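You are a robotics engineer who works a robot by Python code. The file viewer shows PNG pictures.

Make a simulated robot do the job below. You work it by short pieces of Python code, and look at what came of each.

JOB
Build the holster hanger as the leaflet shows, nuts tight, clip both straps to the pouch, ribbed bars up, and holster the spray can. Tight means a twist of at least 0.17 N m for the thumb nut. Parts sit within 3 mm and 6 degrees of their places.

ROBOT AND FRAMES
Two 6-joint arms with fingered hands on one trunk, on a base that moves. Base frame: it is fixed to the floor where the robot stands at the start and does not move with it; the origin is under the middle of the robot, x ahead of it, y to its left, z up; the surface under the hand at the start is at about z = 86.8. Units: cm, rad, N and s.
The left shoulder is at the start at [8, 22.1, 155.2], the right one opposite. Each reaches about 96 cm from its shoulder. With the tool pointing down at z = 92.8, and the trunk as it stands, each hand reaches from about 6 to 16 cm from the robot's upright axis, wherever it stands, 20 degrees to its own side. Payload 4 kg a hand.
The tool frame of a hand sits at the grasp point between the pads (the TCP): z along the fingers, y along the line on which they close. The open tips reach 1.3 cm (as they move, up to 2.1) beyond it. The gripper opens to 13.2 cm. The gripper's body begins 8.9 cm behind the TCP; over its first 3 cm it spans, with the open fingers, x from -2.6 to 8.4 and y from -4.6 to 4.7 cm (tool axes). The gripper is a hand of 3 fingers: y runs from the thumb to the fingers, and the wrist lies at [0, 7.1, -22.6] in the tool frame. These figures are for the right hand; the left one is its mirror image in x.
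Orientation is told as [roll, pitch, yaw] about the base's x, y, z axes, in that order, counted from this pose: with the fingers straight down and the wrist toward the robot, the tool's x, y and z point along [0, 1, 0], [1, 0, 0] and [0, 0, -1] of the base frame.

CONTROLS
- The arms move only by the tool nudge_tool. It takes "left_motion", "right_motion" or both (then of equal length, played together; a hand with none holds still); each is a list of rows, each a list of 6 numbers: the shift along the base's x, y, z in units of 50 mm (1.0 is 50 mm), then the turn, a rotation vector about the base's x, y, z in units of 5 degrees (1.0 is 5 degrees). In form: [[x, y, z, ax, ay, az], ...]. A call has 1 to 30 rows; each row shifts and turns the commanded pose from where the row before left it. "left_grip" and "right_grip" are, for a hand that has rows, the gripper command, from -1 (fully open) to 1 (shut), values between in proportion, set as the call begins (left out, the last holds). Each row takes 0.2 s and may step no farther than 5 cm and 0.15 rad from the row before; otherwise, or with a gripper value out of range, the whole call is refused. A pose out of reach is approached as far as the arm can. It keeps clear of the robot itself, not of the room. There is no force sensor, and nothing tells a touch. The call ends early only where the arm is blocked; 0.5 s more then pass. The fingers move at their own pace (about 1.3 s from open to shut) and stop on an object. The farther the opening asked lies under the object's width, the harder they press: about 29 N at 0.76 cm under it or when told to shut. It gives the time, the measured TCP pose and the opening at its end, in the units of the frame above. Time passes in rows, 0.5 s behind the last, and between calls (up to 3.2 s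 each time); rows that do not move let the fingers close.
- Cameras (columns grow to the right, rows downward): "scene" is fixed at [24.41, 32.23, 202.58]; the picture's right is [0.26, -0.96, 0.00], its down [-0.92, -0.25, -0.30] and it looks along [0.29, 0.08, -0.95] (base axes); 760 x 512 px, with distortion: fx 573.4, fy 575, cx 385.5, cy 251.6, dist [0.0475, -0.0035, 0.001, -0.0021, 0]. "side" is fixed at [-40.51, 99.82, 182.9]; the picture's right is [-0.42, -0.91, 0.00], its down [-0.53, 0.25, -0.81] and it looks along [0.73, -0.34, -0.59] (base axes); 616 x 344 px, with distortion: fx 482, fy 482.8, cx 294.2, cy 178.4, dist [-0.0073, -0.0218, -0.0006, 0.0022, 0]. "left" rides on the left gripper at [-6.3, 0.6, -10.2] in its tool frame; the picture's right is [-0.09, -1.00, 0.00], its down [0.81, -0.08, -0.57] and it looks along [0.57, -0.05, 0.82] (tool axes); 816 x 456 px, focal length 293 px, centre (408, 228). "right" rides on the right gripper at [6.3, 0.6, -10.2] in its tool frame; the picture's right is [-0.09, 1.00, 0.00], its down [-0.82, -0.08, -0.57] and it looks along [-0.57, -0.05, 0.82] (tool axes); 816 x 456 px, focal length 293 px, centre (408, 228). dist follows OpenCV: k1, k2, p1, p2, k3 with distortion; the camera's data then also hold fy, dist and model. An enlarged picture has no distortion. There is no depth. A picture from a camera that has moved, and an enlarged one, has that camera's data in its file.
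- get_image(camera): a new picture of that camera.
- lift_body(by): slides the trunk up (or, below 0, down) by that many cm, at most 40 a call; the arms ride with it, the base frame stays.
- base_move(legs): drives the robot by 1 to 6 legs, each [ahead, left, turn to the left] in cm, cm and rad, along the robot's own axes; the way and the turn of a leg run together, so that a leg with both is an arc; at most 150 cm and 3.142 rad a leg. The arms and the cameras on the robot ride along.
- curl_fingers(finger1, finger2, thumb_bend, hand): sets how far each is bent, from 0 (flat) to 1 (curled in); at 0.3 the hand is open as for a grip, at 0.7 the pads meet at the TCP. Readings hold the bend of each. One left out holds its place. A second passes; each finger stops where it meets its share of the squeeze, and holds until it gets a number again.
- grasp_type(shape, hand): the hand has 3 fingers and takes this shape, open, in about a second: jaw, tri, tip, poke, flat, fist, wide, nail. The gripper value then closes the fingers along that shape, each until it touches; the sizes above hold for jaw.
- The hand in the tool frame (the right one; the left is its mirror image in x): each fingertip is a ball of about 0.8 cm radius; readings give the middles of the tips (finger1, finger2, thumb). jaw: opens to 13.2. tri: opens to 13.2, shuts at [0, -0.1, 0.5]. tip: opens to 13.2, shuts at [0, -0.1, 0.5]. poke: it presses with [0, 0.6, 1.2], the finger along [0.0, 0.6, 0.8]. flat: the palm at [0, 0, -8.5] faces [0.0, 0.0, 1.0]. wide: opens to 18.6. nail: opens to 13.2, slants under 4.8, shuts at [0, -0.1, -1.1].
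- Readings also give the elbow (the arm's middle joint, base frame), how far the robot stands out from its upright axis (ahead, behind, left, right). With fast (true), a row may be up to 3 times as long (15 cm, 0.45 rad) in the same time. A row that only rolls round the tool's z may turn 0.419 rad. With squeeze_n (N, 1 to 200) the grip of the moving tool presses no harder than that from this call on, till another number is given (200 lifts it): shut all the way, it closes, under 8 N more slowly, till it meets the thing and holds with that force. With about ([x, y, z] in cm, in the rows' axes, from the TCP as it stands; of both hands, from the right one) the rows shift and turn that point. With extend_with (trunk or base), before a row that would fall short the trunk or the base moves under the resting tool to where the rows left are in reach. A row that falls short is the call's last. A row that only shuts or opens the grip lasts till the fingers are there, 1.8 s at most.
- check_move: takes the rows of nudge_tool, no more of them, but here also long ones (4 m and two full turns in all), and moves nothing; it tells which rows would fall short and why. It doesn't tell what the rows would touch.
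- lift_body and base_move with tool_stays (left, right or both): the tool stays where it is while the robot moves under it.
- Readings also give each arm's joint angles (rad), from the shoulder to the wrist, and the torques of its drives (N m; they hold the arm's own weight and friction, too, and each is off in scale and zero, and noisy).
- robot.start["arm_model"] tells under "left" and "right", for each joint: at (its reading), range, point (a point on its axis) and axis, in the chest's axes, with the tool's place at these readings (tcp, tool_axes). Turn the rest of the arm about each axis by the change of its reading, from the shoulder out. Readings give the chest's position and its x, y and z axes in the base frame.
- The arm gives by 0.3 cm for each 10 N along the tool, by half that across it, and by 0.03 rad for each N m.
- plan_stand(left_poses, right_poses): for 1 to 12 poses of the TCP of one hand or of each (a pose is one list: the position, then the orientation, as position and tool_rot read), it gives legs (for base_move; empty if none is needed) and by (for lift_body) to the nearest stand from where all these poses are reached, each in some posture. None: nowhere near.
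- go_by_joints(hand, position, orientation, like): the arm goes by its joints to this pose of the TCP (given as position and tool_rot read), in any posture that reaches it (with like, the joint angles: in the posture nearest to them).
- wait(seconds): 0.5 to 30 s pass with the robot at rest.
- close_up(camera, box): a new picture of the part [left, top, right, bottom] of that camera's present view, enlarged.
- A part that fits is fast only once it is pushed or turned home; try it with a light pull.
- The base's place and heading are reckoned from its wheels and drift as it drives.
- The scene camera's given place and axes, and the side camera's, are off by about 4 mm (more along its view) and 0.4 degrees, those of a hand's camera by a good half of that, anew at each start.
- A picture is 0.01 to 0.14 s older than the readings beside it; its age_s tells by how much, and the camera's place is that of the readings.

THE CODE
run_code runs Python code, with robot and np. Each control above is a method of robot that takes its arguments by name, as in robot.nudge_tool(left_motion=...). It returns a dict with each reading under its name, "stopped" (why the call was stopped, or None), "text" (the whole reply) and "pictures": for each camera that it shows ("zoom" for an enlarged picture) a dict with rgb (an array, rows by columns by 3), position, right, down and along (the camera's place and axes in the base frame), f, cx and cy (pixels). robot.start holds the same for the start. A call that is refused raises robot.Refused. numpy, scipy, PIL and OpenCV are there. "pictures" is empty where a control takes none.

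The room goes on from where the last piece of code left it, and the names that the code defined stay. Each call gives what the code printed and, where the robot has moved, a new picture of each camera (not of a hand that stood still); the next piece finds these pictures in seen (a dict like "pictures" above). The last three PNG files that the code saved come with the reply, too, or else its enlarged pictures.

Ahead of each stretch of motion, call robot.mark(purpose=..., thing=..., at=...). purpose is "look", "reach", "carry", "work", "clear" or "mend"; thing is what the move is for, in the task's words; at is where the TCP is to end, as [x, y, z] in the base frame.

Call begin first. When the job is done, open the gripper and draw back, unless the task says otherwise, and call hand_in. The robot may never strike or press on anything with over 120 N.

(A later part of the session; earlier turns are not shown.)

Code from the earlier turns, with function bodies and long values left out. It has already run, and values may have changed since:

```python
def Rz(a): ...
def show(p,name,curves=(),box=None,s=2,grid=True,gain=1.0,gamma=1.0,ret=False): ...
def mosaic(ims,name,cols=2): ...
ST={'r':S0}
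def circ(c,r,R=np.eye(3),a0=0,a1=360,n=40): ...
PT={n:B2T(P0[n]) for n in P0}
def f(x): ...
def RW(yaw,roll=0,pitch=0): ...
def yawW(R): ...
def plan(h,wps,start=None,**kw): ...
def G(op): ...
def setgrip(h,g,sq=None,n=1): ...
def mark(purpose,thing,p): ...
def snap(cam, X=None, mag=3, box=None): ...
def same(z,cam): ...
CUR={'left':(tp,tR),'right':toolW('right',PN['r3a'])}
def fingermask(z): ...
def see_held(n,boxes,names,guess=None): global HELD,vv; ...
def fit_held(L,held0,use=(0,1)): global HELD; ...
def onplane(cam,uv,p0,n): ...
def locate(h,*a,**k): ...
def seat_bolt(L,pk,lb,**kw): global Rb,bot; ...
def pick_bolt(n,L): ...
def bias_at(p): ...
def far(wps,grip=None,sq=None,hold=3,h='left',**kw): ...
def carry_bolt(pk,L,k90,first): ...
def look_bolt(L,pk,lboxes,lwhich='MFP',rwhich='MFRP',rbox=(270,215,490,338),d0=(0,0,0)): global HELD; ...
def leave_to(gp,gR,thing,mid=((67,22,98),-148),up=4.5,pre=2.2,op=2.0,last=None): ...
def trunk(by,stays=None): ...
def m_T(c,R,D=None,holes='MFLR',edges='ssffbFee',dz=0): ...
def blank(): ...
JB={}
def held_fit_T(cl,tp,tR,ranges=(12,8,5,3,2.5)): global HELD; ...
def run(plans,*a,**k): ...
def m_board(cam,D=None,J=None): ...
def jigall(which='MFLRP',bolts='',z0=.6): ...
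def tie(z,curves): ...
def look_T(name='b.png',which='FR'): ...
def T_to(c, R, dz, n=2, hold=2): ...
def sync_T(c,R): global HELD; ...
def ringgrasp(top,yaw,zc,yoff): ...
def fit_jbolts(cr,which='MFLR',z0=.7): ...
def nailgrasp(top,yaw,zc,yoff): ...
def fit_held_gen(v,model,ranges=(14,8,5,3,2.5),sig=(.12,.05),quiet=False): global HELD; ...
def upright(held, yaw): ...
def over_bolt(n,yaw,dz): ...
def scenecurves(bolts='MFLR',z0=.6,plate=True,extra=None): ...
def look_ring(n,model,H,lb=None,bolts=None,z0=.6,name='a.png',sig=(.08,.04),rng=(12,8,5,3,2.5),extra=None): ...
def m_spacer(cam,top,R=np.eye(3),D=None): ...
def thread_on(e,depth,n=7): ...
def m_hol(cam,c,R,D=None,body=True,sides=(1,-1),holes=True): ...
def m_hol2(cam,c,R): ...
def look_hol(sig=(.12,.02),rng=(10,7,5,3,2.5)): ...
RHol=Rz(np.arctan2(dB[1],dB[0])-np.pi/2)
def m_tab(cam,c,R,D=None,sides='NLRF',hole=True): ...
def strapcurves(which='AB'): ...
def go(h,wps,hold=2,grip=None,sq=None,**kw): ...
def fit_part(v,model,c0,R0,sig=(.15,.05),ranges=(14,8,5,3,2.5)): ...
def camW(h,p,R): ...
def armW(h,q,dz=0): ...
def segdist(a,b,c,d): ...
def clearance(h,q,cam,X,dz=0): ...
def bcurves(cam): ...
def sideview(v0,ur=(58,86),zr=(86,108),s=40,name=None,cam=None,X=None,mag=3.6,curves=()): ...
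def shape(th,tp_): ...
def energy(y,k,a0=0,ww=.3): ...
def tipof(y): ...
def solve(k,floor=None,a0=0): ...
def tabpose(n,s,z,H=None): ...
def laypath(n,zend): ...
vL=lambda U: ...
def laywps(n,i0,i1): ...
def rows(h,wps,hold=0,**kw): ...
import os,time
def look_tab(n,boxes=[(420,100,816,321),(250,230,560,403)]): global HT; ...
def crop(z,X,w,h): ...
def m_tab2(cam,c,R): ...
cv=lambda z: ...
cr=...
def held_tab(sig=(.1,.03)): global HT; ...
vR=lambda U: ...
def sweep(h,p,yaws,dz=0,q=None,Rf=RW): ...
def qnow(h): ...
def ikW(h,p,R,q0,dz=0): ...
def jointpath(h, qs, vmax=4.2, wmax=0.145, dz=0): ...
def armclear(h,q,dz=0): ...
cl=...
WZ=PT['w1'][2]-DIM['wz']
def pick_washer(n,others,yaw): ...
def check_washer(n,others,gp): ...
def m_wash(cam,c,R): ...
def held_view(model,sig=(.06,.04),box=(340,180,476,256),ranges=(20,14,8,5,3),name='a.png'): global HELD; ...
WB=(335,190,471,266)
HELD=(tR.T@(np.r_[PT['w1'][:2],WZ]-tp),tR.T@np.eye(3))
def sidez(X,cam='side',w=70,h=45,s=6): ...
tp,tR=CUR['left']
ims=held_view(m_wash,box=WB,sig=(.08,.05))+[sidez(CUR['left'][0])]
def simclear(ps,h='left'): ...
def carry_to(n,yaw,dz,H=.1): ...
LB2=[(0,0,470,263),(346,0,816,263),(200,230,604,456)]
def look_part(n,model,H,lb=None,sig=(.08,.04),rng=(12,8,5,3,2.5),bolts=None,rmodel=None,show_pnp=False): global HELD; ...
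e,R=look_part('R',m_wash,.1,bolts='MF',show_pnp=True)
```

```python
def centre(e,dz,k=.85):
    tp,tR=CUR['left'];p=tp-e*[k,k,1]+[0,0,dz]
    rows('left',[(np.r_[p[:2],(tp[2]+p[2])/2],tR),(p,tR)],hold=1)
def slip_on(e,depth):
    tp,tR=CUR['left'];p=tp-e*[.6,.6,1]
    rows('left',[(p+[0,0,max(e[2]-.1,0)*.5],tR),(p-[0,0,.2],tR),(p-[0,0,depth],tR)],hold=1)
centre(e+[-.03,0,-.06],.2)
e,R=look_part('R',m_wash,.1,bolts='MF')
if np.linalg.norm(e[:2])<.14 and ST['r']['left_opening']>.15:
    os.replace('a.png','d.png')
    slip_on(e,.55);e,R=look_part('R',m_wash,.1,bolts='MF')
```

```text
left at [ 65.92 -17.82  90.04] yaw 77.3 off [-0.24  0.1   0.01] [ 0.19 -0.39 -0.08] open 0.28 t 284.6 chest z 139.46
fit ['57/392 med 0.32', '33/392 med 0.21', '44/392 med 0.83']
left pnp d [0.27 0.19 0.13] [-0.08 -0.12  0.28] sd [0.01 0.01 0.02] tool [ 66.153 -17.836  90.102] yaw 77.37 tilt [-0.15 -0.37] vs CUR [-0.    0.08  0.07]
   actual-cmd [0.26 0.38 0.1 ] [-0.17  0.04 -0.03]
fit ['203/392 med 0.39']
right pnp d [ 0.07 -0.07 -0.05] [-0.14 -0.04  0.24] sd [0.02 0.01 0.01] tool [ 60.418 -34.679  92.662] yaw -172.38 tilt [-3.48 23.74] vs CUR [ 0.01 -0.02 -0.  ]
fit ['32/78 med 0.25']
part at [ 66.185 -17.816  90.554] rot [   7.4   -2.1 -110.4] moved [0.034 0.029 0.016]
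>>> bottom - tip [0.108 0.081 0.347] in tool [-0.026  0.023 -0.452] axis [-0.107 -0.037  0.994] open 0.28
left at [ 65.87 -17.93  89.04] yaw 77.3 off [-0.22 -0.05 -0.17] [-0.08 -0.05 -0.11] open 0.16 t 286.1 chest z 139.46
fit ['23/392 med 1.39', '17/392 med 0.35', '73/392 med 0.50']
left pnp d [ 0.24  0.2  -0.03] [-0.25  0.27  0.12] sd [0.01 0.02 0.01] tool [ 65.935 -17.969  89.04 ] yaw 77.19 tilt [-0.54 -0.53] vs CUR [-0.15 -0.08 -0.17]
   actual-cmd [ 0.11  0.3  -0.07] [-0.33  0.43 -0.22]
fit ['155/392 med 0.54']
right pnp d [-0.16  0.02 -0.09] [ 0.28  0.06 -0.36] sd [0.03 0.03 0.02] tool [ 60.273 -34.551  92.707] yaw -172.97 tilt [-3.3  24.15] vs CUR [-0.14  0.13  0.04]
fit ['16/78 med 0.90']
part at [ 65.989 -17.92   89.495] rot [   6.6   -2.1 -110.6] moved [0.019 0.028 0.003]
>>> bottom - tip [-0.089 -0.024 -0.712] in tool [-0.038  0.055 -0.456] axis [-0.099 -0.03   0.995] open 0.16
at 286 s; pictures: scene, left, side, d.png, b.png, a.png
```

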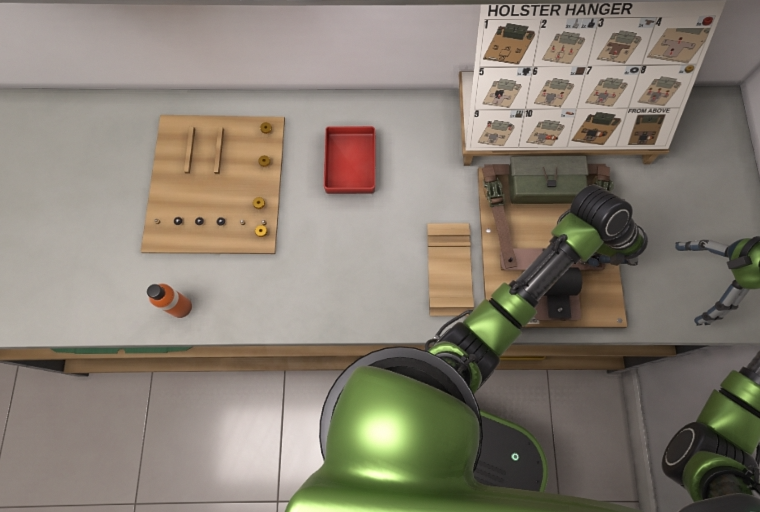

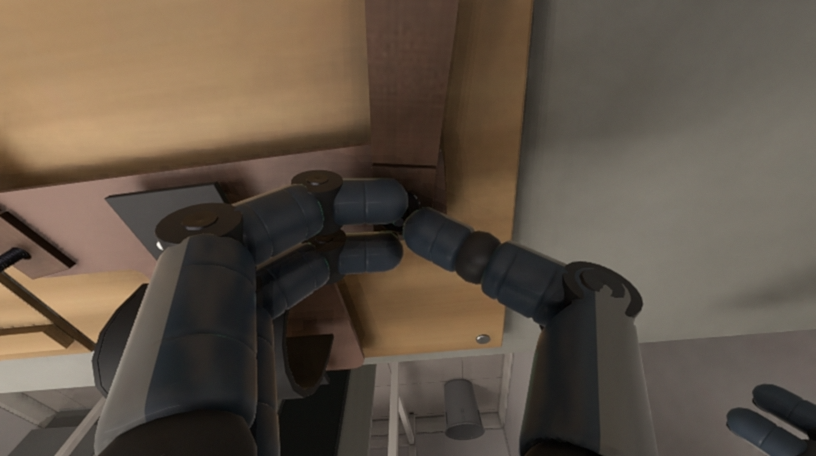

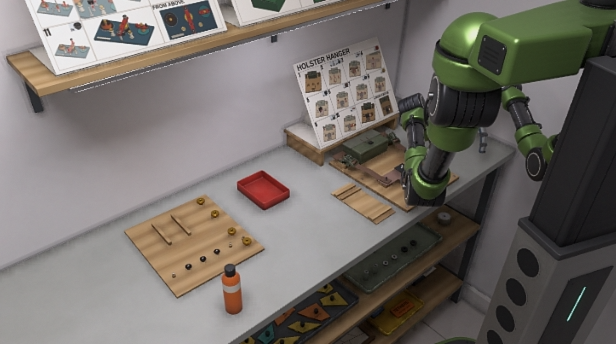

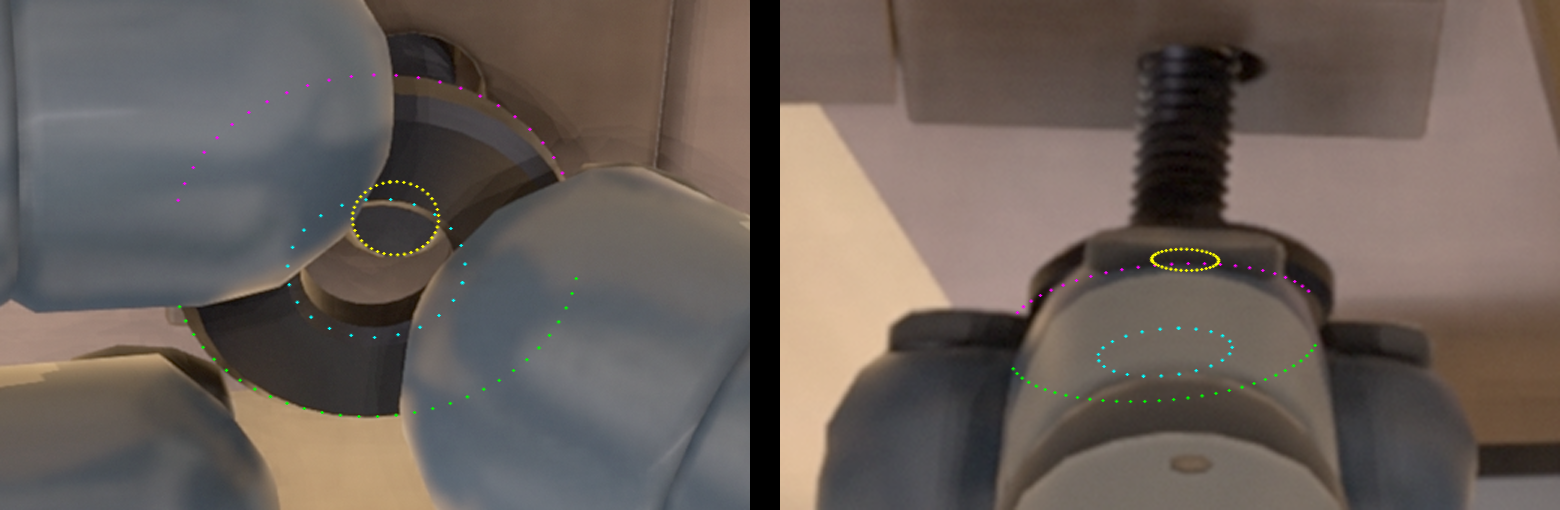

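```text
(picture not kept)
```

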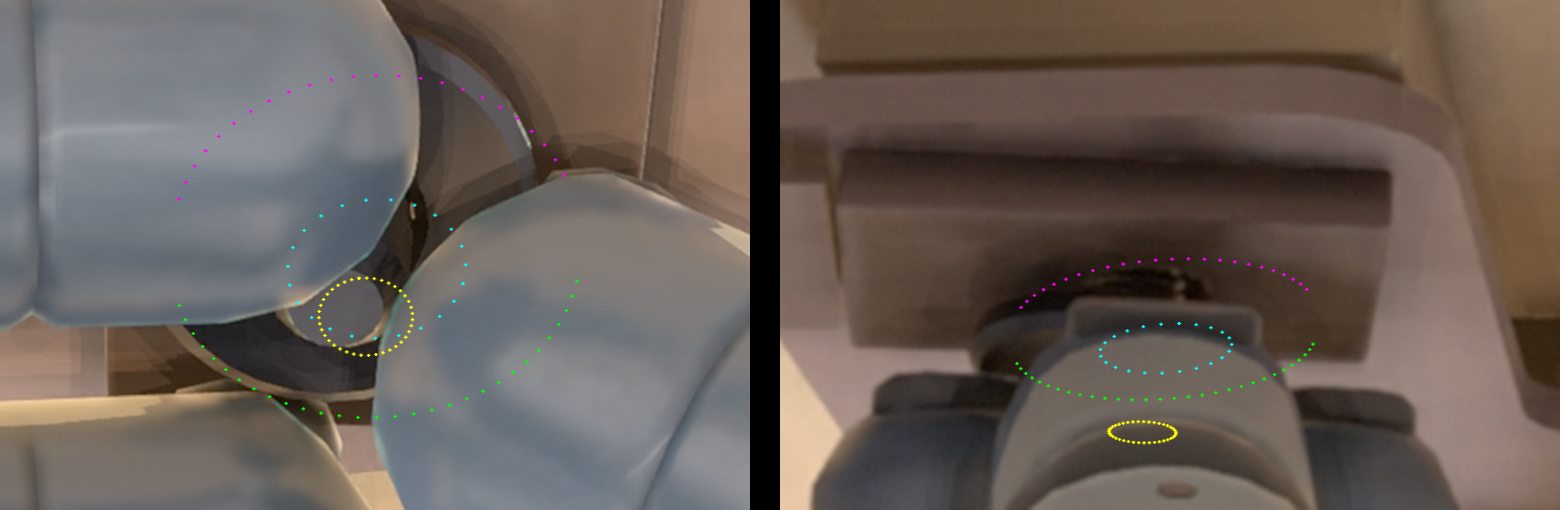

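```python
def leave_for(gp,gR,thing,op,up=4.5,pre=0,grip=None):
    tp,tR=CUR['left'];y0=yawW(tR)%360;y1=yawW(gR)%360
    mark('clear','part just set',tp+[0,0,up])
    if op: setgrip('left',G(op))
    mark('reach',thing,gp)
    w1=tp+[0,1,up];w1[2]=max(w1[2],95.3 if tp[1]<-4 else 93)
    wps=[(tp+[0,0,2.2],tR),(w1,tR),(np.array([70+(tp[0]-66)*.3+(gp[0]-75)*.4,30,96.5]),RW((y0+y1)/2)),(gp+[-.5,-4,6.5],Rz(-.06)@gR),(gp+[0,0,3],gR),(gp+[0,0,pre],gR)]
    ps,_=plan('left',wps);m_=simclear(ps);assert m_[0]>.03 and m_[1]>2
    far(wps,grip=grip)
def viewbolt(n,s=2.6):
    d=snap('right',JB[n]-[0,0,.6],6);return show(d,None,[],s=s,box=crop(d,JB[n]-[0,0,.6],150,98),gamma=.6,grid=False)
gp,gR=nailgrasp(PT['w2'],186,87.81+.36,.13)
leave_for(gp,gR,'washer',2.5)
d=check_washer('w2',['w3','w4','n1','n2','n3'],gp)
tp,tR=CUR['left'];HELD=(tR.T@(np.r_[PT['w2'][:2],WZ]-tp),tR.T@np.eye(3))
ims=held_view(m_wash,box=WB,sig=(.05,.03));mosaic(ims+[viewbolt('R')],'a.png')
```

```text
left open 2.41 [[-1.23, 1.94, -1.14], [1.18, 2.0, -1.11], [-0.03, -2.21, -1.18]] [0.68, 0.68, 0.48]
min margin 0.20, can clearance 4.8, elbow z 102.0
left at [75.62 69.43 87.47] yaw -173.9 off [0.04 0.22 0.38] [0.66 0.38 0.06] open 2.46 t 294.1 chest z 139.48
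fit ['27/252 med 0.46', '136/252 med 0.63']
left pnp d [-0.17  0.11 -0.06] [ 0.35 -0.1   0.09] sd [0.01 0.   0.02] tool [75.458 69.434 87.431] yaw -173.79 tilt [0.2  0.38] vs CUR [-0.16  0.   -0.04]
   actual-cmd [-0.02  0.52  0.28] [ 0.39 -0.13 -0.08]
off [0.031 0.131 0.361] washer in tool [ 0.124  0.174 -0.282] [[-1.23, 1.94, -1.14], [1.18, 2.0, -1.11], [-0.03, -2.21, -1.18]]
fit ['61/78 med 0.27']
part at [75.443 69.109 87.897] rot [ 0.6  0.2 -0.1] moved [-0.002 -0.008  0.086]
in tool [ 0.132  0.176 -0.368] axis [ 0.003 -0.01   1.   ] open 2.46
at 294 s; pictures: scene, left, side, a.png
```

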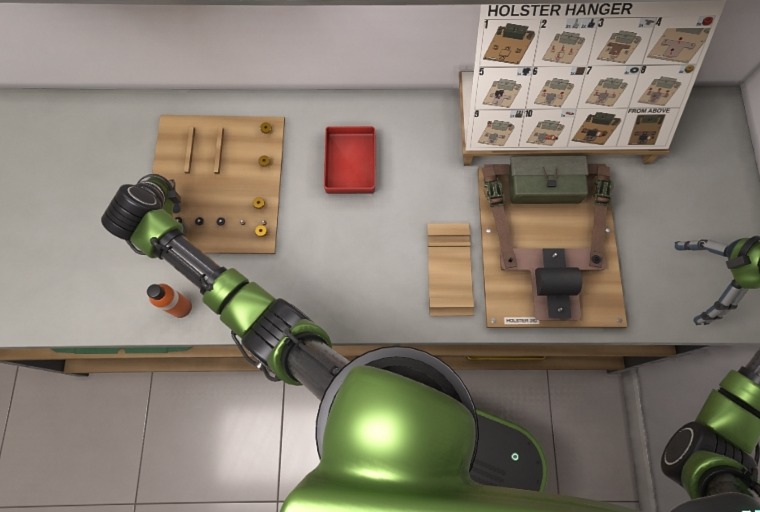

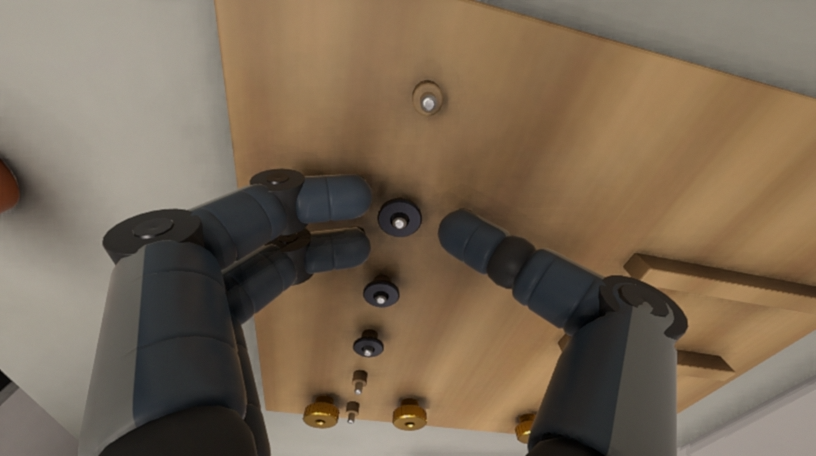

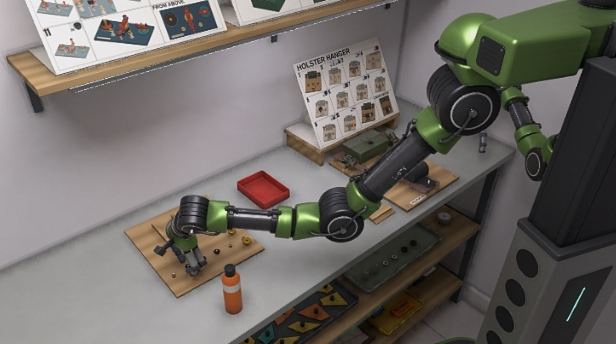

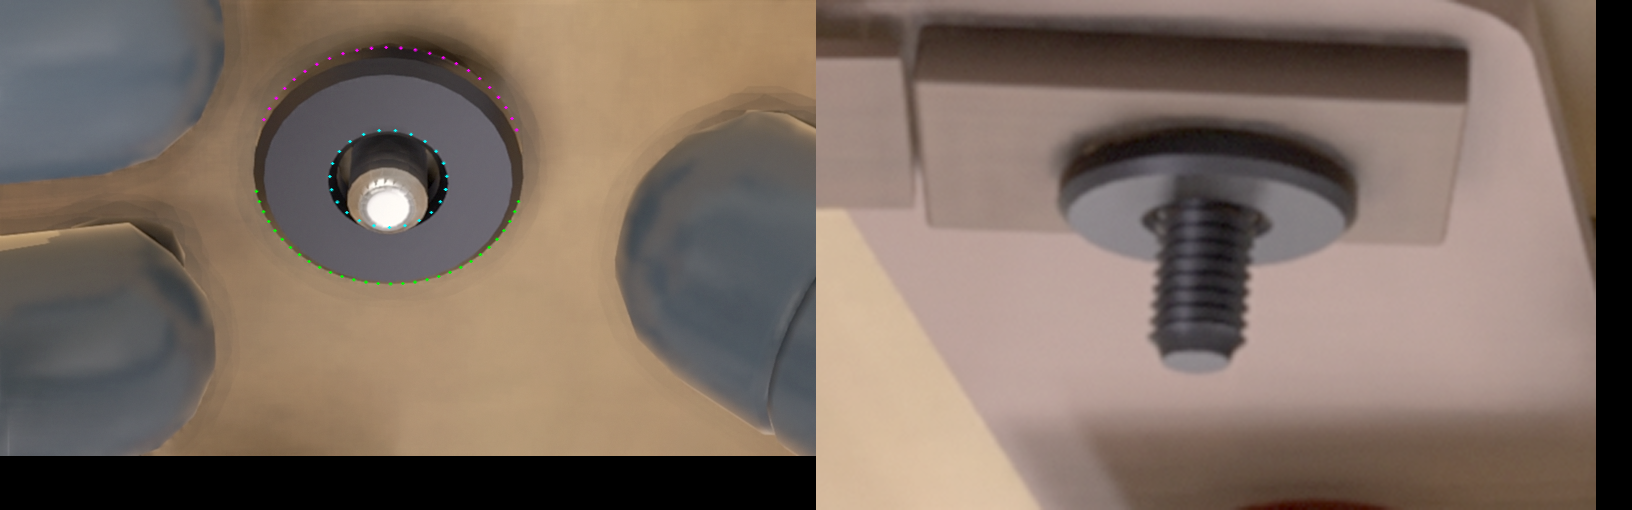

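```python
def settle_washer(n,others,want=np.array([0,.15,-.66])):
    for it in range(2):
        tp,tR=CUR['left'];cur=.5*(HELD[0]+tR.T@(np.r_[PT[n][:2],WZ]-tp));d=cur-want;print('need',d)
        if abs(d[2])<.09 and abs(d[0])<.1 and abs(d[1])<.14: return True
        rows('left',[(tp+tR@(d*[.9,.9,1]),tR)],hold=1)
        check_washer(n,others,tp)
        tp,tR=CUR['left'];globals()['HELD']=(tR.T@(np.r_[PT[n][:2],WZ]-tp),tR.T@np.eye(3));held_view(m_wash,box=WB,sig=(.05,.03))
    tp,tR=CUR['left'];d=.5*(HELD[0]+tR.T@(np.r_[PT[n][:2],WZ]-tp))-want;print('need',d)
    return abs(d[2])<.12 and abs(d[0])<.13 and abs(d[1])<.16
def lift_washer(to):
    setgrip('left',1,sq=5)
    tp,tR=CUR['left'];mark('carry','washer',JB[to])
    rows('left',[(tp+[0,0,z],tR) for z in(.1,.2,.3,.42,.58,.8,1.2,1.9)],sq=4);print(ST['r']['left_fingertips'])
    globals()['HELD']=(np.array([.03,.05,-.45]),HELD[1])
    mosaic(held_view(m_wash,box=WB,sig=(.08,.05))+[sidez(CUR['left'][0])],'a.png')
if settle_washer('w2',['w3','w4','n1','n2','n3']): lift_washer('F')
```

```text
need [0.128 0.025 0.335]
left at [75.61 69.33 86.99] yaw -173.9 off [ 0.17  0.01 -0.11] [-0.14  0.11 -0.08] open 2.46 t 294.7 chest z 139.48
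fit ['22/252 med 0.59', '127/252 med 0.70']
left pnp d [-0.17  0.15  0.02] [ 0.25 -0.03 -0.04] sd [0.01 0.   0.02] tool [75.482 69.34  87.006] yaw -173.86 tilt [0.13 0.27] vs CUR [ 0.03  0.02 -0.09]
   actual-cmd [0.01 0.54 0.19] [ 0.27 -0.07 -0.15]
off [ 0.024 -0.094 -0.425] washer in tool [ 0.027  0.187 -0.706] [[-1.23, 1.94, -1.14], [1.18, 2.0, -1.11], [-0.03, -2.21, -1.18]]
fit ['60/78 med 0.27']
part at [75.469 69.082 87.784] rot [0.5 0.2 0. ] moved [ 0.    -0.014  0.068]
in tool [ 0.041  0.188 -0.774] axis [ 0.003 -0.009  1.   ] open 2.46
need [ 0.034  0.037 -0.08 ]
left open 0.61 [[-1.2, 1.11, -1.1], [1.21, 1.17, -1.16], [-0.01, -1.03, -1.49]] [0.73, 0.73, 0.57]
left at [75.58 69.41 88.69] yaw -173.9 off [ 0.09  0.07 -0.22] [-0.03  0.04 -0.01] open 0.53 t 298.2 chest z 139.48
[[-1.15, 1.0, -1.2], [1.2, 1.01, -1.12], [0.04, -1.02, -1.34]]
fit ['25/78 med 1.11']
part at [75.519 69.043 89.369] rot [ 3.2  4.7 -0.2] moved [-0.031 -0.081  0.087]
in tool [ 0.107  0.09  -0.538] axis [ 0.081 -0.055  0.995] open 0.53
at 298 s; pictures: scene, left, side, a.png
```

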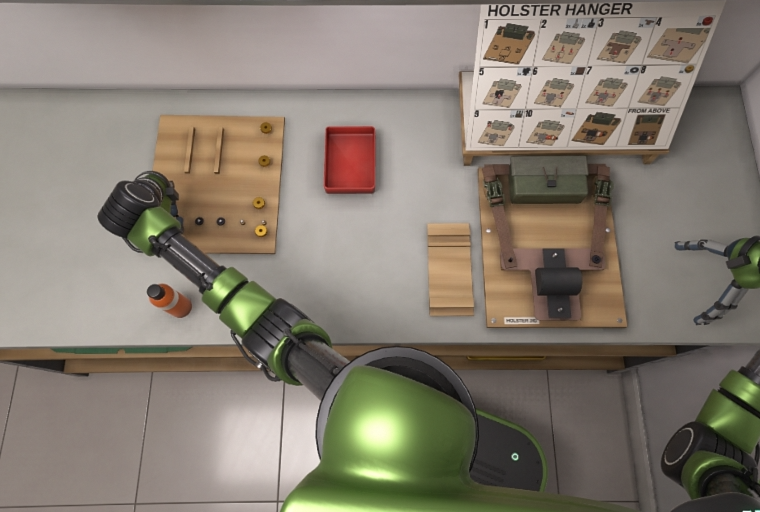

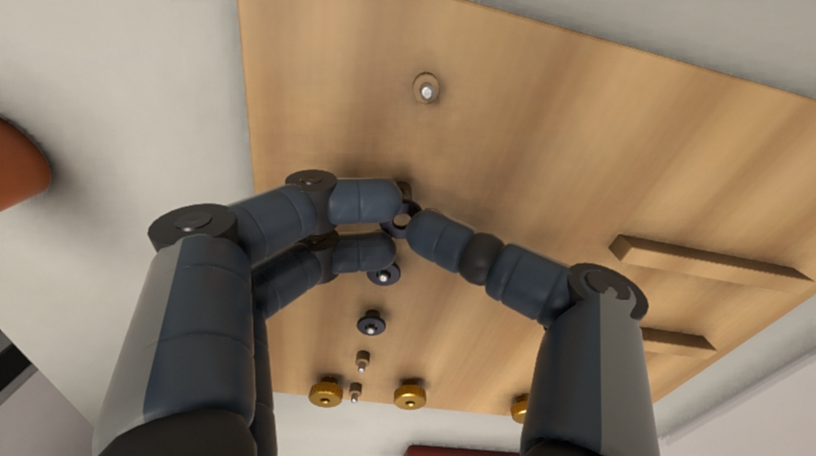

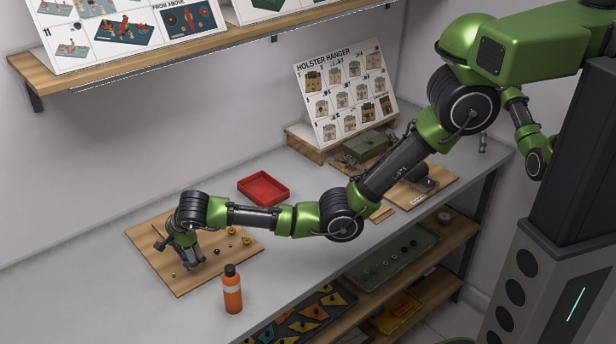

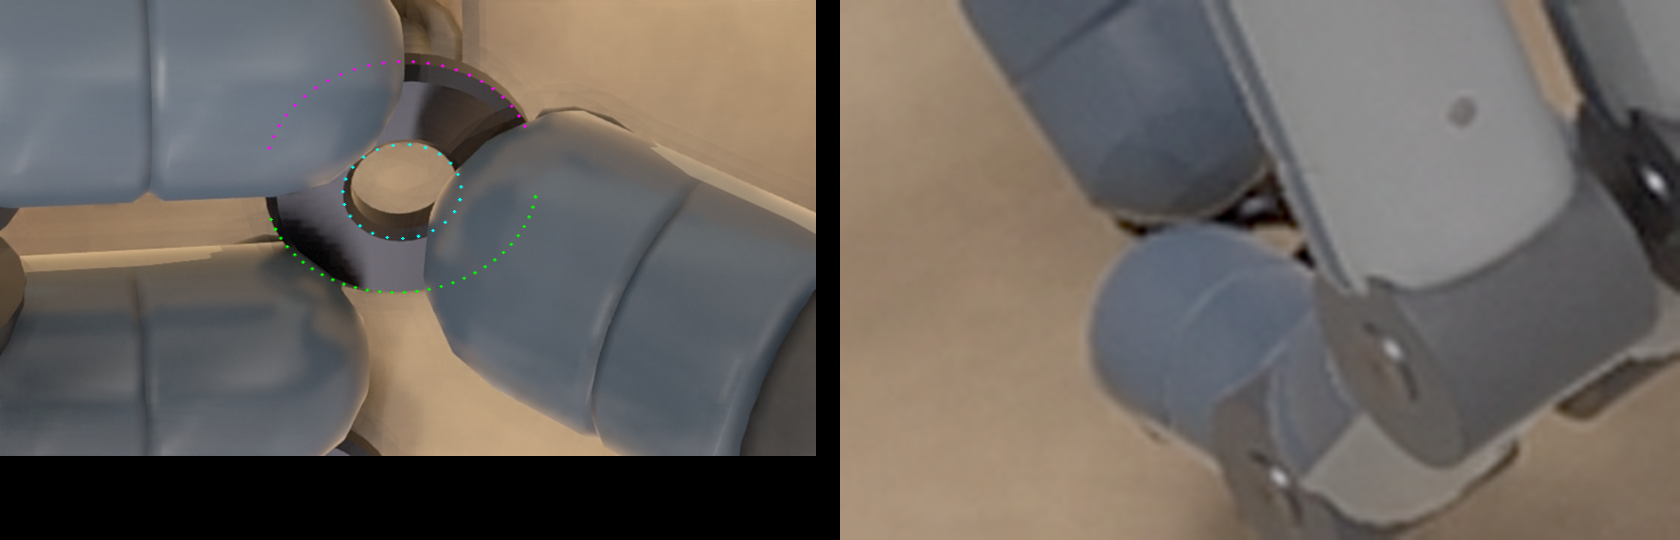

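```python
HC=np.r_[.5*(JB['M']+JB['F'])[:2],89.58]
_sc=scenecurves
def scene2(bolts='',z0=.9): return _sc(bolts,z0,extra=lambda cam:m_hol(cam,HC,RHol,holes=False))
def look_part(n,model,H,lb=None,sig=(.08,.04),rng=(12,8,5,3,2.5),bolts='',rmodel=None,show_pnp=False):
    global HELD,cl,cr
    cl=locate('left',lb or LB2,scene2(bolts,1.7),mask=True,ranges=(10,7,5,3,2.5),name='c.png' if show_pnp else None)[0]
    cr=locate('right',[(250,205,500,345)],scene2(bolts,1.7),ranges=(8,5,3,2.5))[0]
    tp,tR=CUR['left'];c0=tp+tR@HELD[0]
    b=same(snap('left',c0,6),cl);d=same(snap('right',c0-[0,0,.6],6),cr)
    if model is not m_wash: b['mask']=fingermask(b);d['mask']=fingermask(d)
    c,R,m,x=fit_part([b,d] if rmodel else [b],model,c0,tR@HELD[1],sig=sig,ranges=rng)
    HELD=(tR.T@(c-tp),tR.T@R);e=c-R@[0,0,H]-JB[n];print('>>> bottom - tip',e,'in tool',HELD[0],'axis',R[:,2],'open',ST['r']['left_opening'])
    tipc=[circ(JB[n],.197)]
    mosaic([show(b,None,model(b,c,R)+tipc,s=1.5,box=crop(b,c,250,170),gamma=.7,grid=False),show(d,None,model(d,c,R)+tipc,s=2.6,box=crop(d,c-[0,0,.5],150,98),gamma=.7,grid=False)],'a.png')
    return e,R
def carry_to(n,yaw,dz,H=.1,sq=None):
    tp,tR=CUR['left'];R=RW(yaw);p=JB[n]+[0,0,dz+H]-R@HELD[0];y0=yawW(tR)%360
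    wps=[(tp+[-.5,-4,3.5],Rz(-.05)@tR),(np.array([70+(p[0]-66)*.3+(tp[0]-75)*.4,32,96.5]),RW((y0+yaw)/2)),(p+[0,7,96.3-p[2]],RW(yaw+8)),(p+[0,0,3.2],R),(p,R)]
    if n=='L': wps[2]=(p+[0,6,4.5],RW(yaw+8))
    ps,_=plan('left',wps);m_=simclear(ps);assert m_[0]>.03 and m_[1]>2
    return far(wps,hold=2,sq=sq)
HELD=(np.array([.08,.07,-.45]),HELD[1])
carry_to('F',98,.45,sq=3)
e,R=look_part('F',m_wash,.1,show_pnp=True)
```

```text
min margin 0.15, can clearance 5.8, elbow z 101.8
left at [55.42 -9.12 91.16] yaw 97.7 off [ 0.04 -0.01 -0.  ] [-0.19  0.24 -0.2 ] open 0.44 t 304.1 chest z 139.41
fit ['52/404 med 0.62', '66/404 med 0.35', '14/404 med 0.33']
left pnp d [ 0.02  0.11 -0.17] [-0.19  0.03  0.28] sd [0.01 0.01 0.01] tool [55.454 -9.05  91.059] yaw 97.96 tilt [-0.22 -0.56] vs CUR [ 0.03  0.07 -0.1 ]
   actual-cmd [0.09 0.59 0.08] [-0.45  0.12 -0.11]
fit ['249/404 med 0.29']
right pnp d [ 0.22 -0.1  -0.  ] [-0.11  0.07  0.23] sd [0.02 0.01 0.01] tool [ 60.43  -34.617  92.663] yaw -172.31 tilt [-3.5  23.72] vs CUR [ 0.16 -0.07 -0.04]
fit ['32/78 med 0.68']
part at [55.469 -8.978 91.69 ] rot [  5.2   5.5 -88. ] moved [0.102 0.01  0.181]
>>> bottom - tip [0.01  0.205 0.768] in tool [-0.022  0.064 -0.632] axis [ 0.005 -0.12   0.993] open 0.44
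at 304 s; pictures: scene, left, side, c.png, b.png, a.png
```

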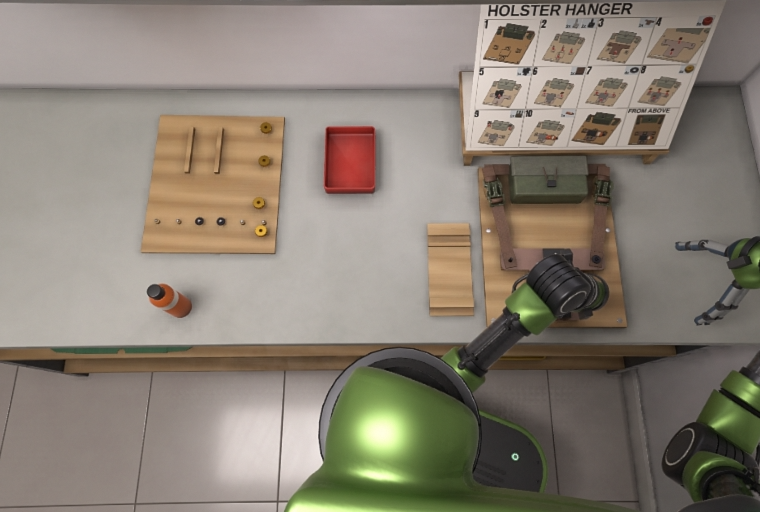

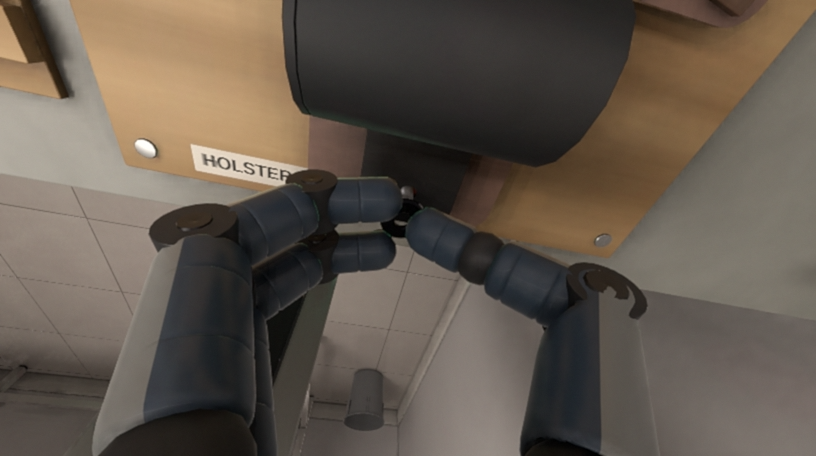

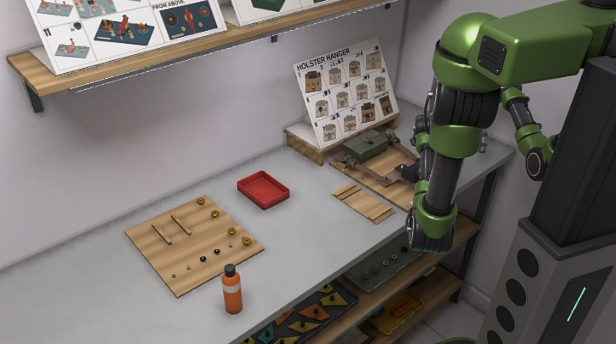

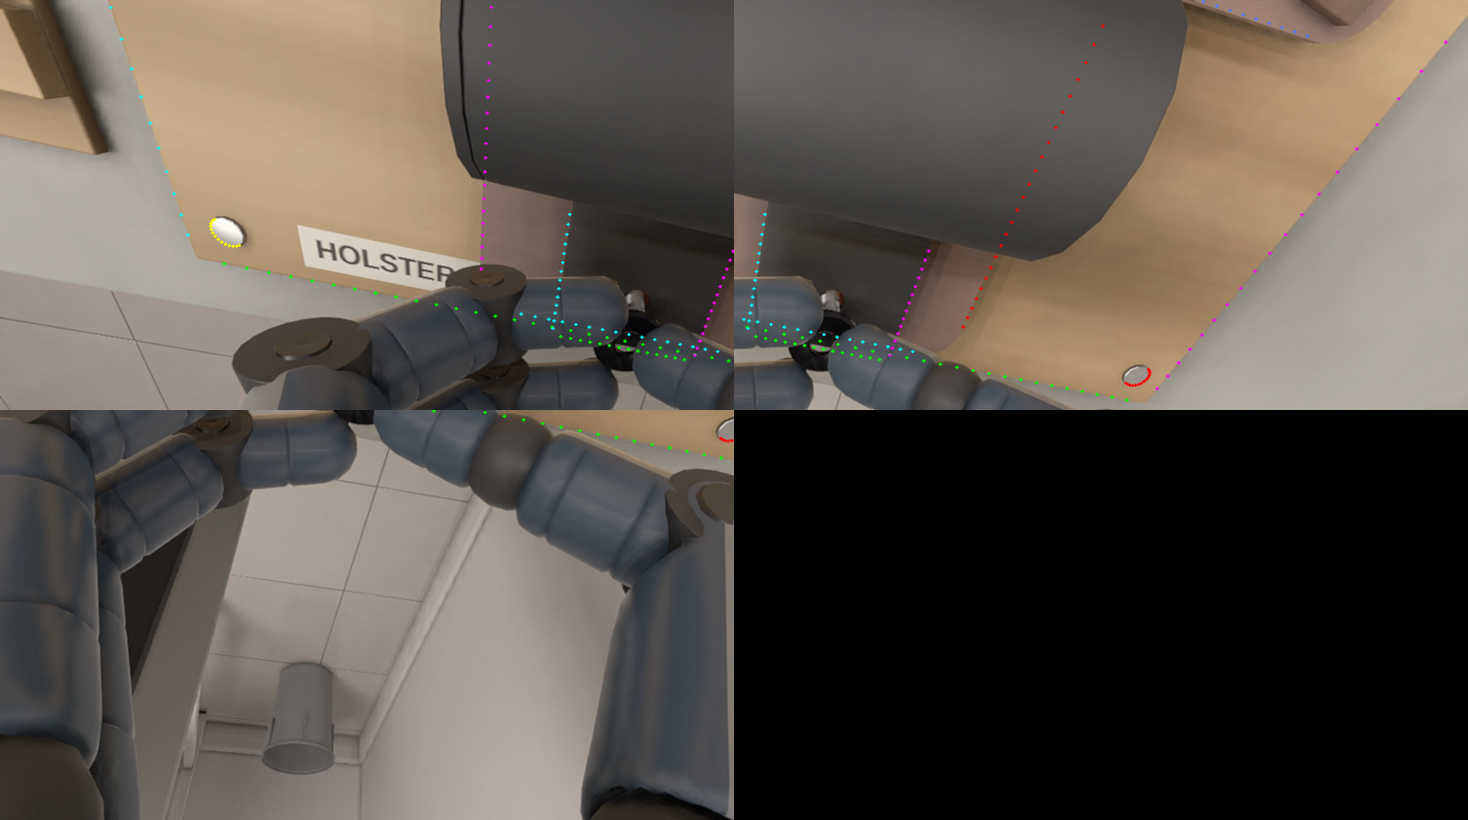

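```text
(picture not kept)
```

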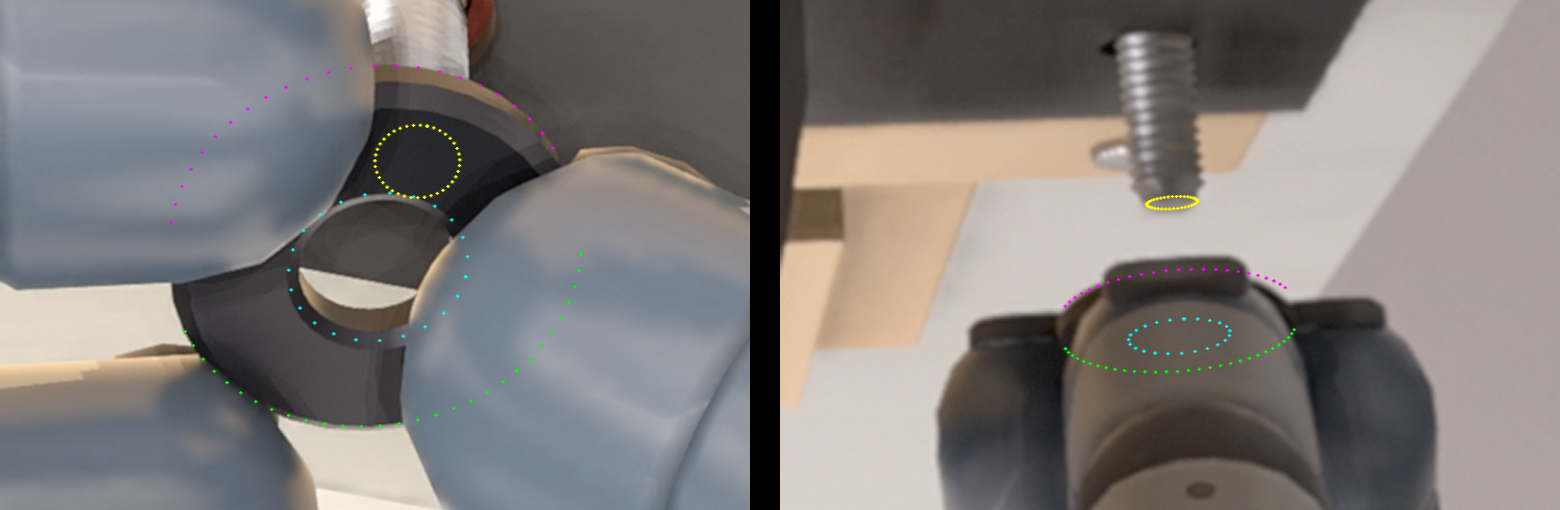

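```python
centre(e+[.04,-.03,0],.22)
e,R=look_part('F',m_wash,.1)
if np.linalg.norm(e[:2]+[.03,0])<.15 and ST['r']['left_opening']>.15:
    os.replace('a.png','d.png')
    slip_on(e+[.03,0,0],.45);e,R=look_part('F',m_wash,.1)
```

```text
left at [55.34 -9.2  90.66] yaw 97.7 off [-0.07  0.    0.15] [ 0.26 -0.15 -0.24] open 0.44 t 304.8 chest z 139.41
fit ['54/404 med 0.61', '63/404 med 0.46', '13/404 med 0.64']
left pnp d [ 0.03  0.28 -0.09] [-0.21  0.05  0.28] sd [0.01 0.01 0.01] tool [55.411 -9.215 90.518] yaw 98.01 tilt [-0.14 -0.51] vs CUR [-0.   -0.02  0.01]
   actual-cmd [0.09 0.58 0.09] [-0.4   0.05 -0.06]
fit ['243/404 med 0.29']
right pnp d [ 0.22 -0.11 -0.01] [-0.1   0.07  0.22] sd [0.02 0.01 0.01] tool [ 60.429 -34.626  92.655] yaw -172.32 tilt [-3.5  23.74] vs CUR [-0.   -0.01 -0.01]
fit ['36/78 med 0.39']
part at [55.452 -9.138 91.192] rot [  5.8   5.2 -88. ] moved [0.027 0.005 0.043]
>>> bottom - tip [-0.006  0.045  0.271] in tool [-0.049  0.065 -0.675] axis [-0.004 -0.122  0.993] open 0.44
left at [55.2  -9.06 89.76] yaw 97.7 off [-0.2   0.18 -0.04] [ 0.21 -0.07 -0.29] open 0.36 t 305.7 chest z 139.41
fit ['51/404 med 0.68', '59/404 med 0.34', '7/404 med 0.65']
left pnp d [ 0.09  0.13 -0.11] [-0.25 -0.04  0.16] sd [0.01 0.01 0.01] tool [55.246 -9.182 89.76 ] yaw 98.00 tilt [-0.2  -0.45] vs CUR [-0.15  0.06 -0.04]
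   actual-cmd [-0.06  0.64  0.05] [-0.35  0.11 -0.07]
fit ['224/404 med 0.32']
right pnp d [ 0.25 -0.12  0.  ] [-0.12  0.08  0.27] sd [0.02 0.01 0.01] tool [ 60.449 -34.628  92.669] yaw -172.27 tilt [-3.53 23.71] vs CUR [ 0.02 -0.    0.01]
fit ['14/78 med 0.76']
part at [55.252 -9.116 90.428] rot [  5.9   5.7 -88. ] moved [-0.036 -0.011 -0.006]
>>> bottom - tip [-0.207  0.067 -0.493] in tool [-0.012  0.06  -0.669] axis [-0.001 -0.129  0.992] open 0.36
at 306 s; pictures: scene, left, side, d.png, b.png, a.png
```

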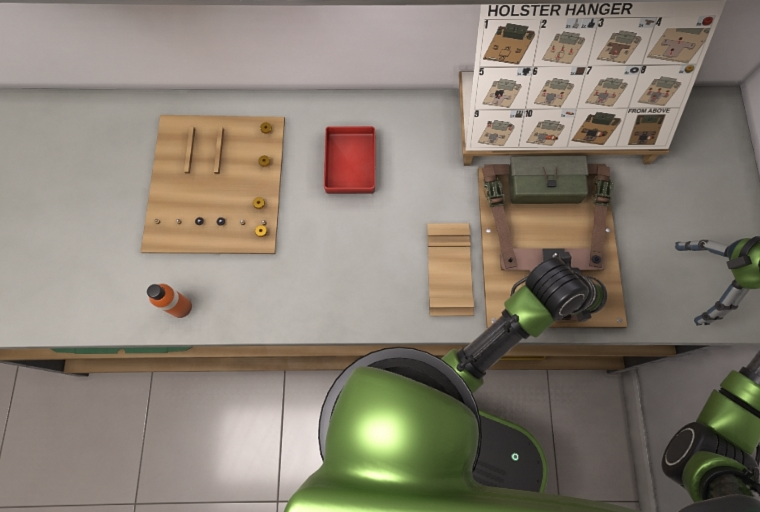

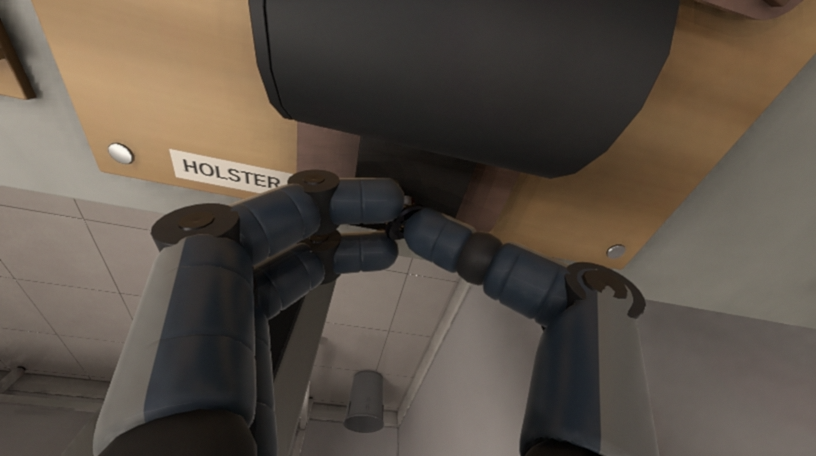

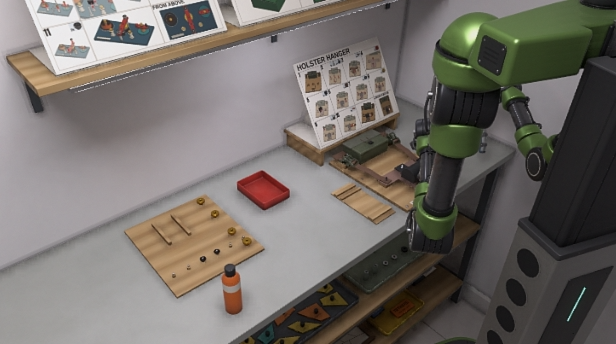

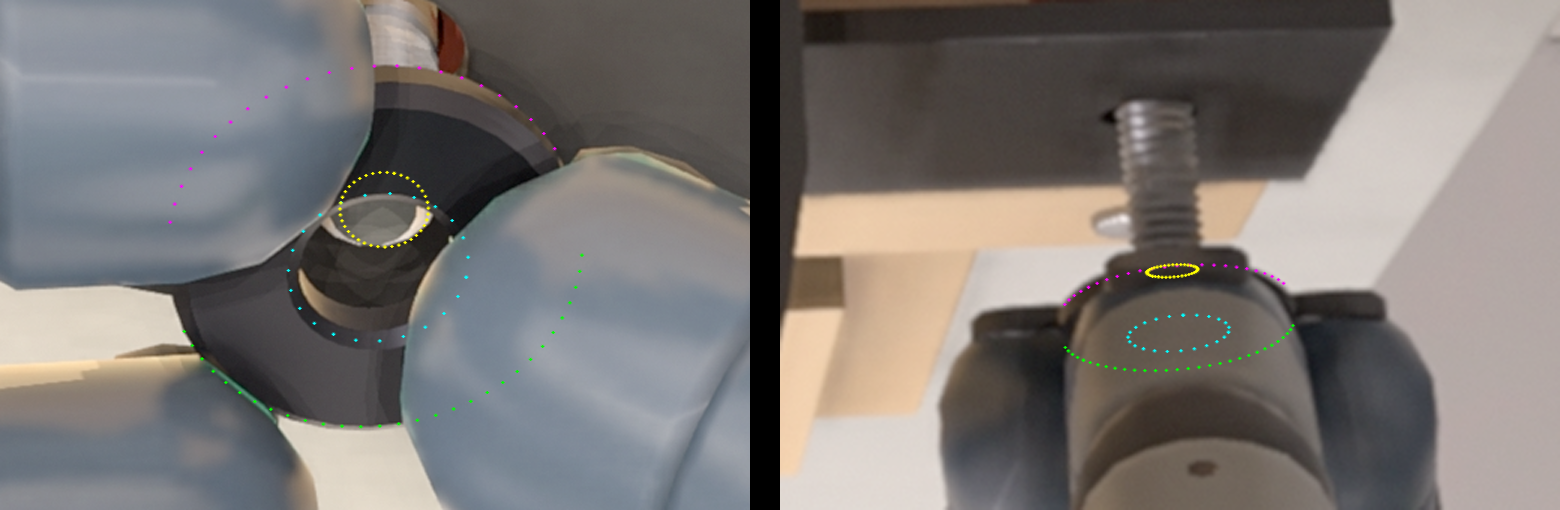

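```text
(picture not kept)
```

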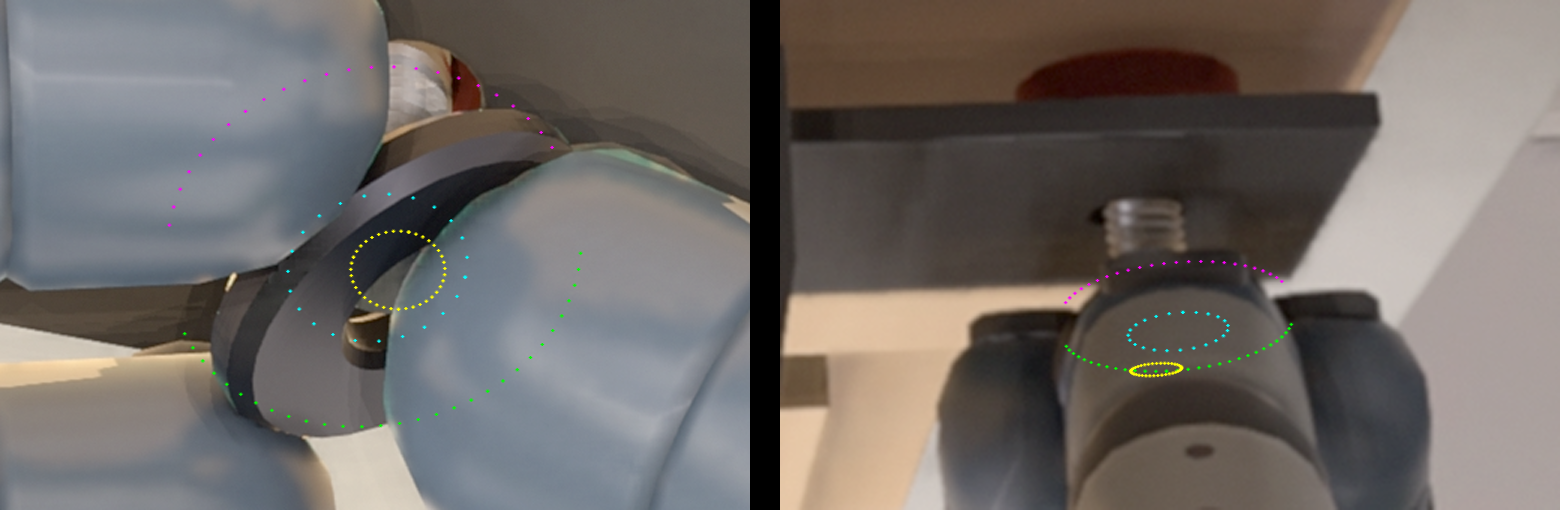

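```python
tp,tR=CUR['left'];c0=tp+tR@HELD[0]
b=same(snap('left',c0,6),cl);d=same(snap('right',c0,6),cr)
bx=crop(b,c0,150,150)
mosaic([show(b,None,[circ(JB['F'],.197)],s=3.2,box=bx,gamma=.5,grid=True),show(d,None,[circ(JB['F'],.197)],s=4.5,box=crop(d,c0,100,80),gamma=.5,grid=True)],'a.png')
print(ST['r']['left_fingertips'],[ (tp+tR@np.array(t)-JB['F']).round(2) for t in ST['r']['left_fingertips']])
```

```text
[[-1.17, 0.86, -1.24], [1.21, 0.92, -1.19], [0.0, -0.92, -1.3]] [array([0.83, 1.01, 0.17]), array([-1.53,  0.74,  0.13]), array([-0.08, -0.91,  0.24])]
at 306 s; pictures: a.png
```

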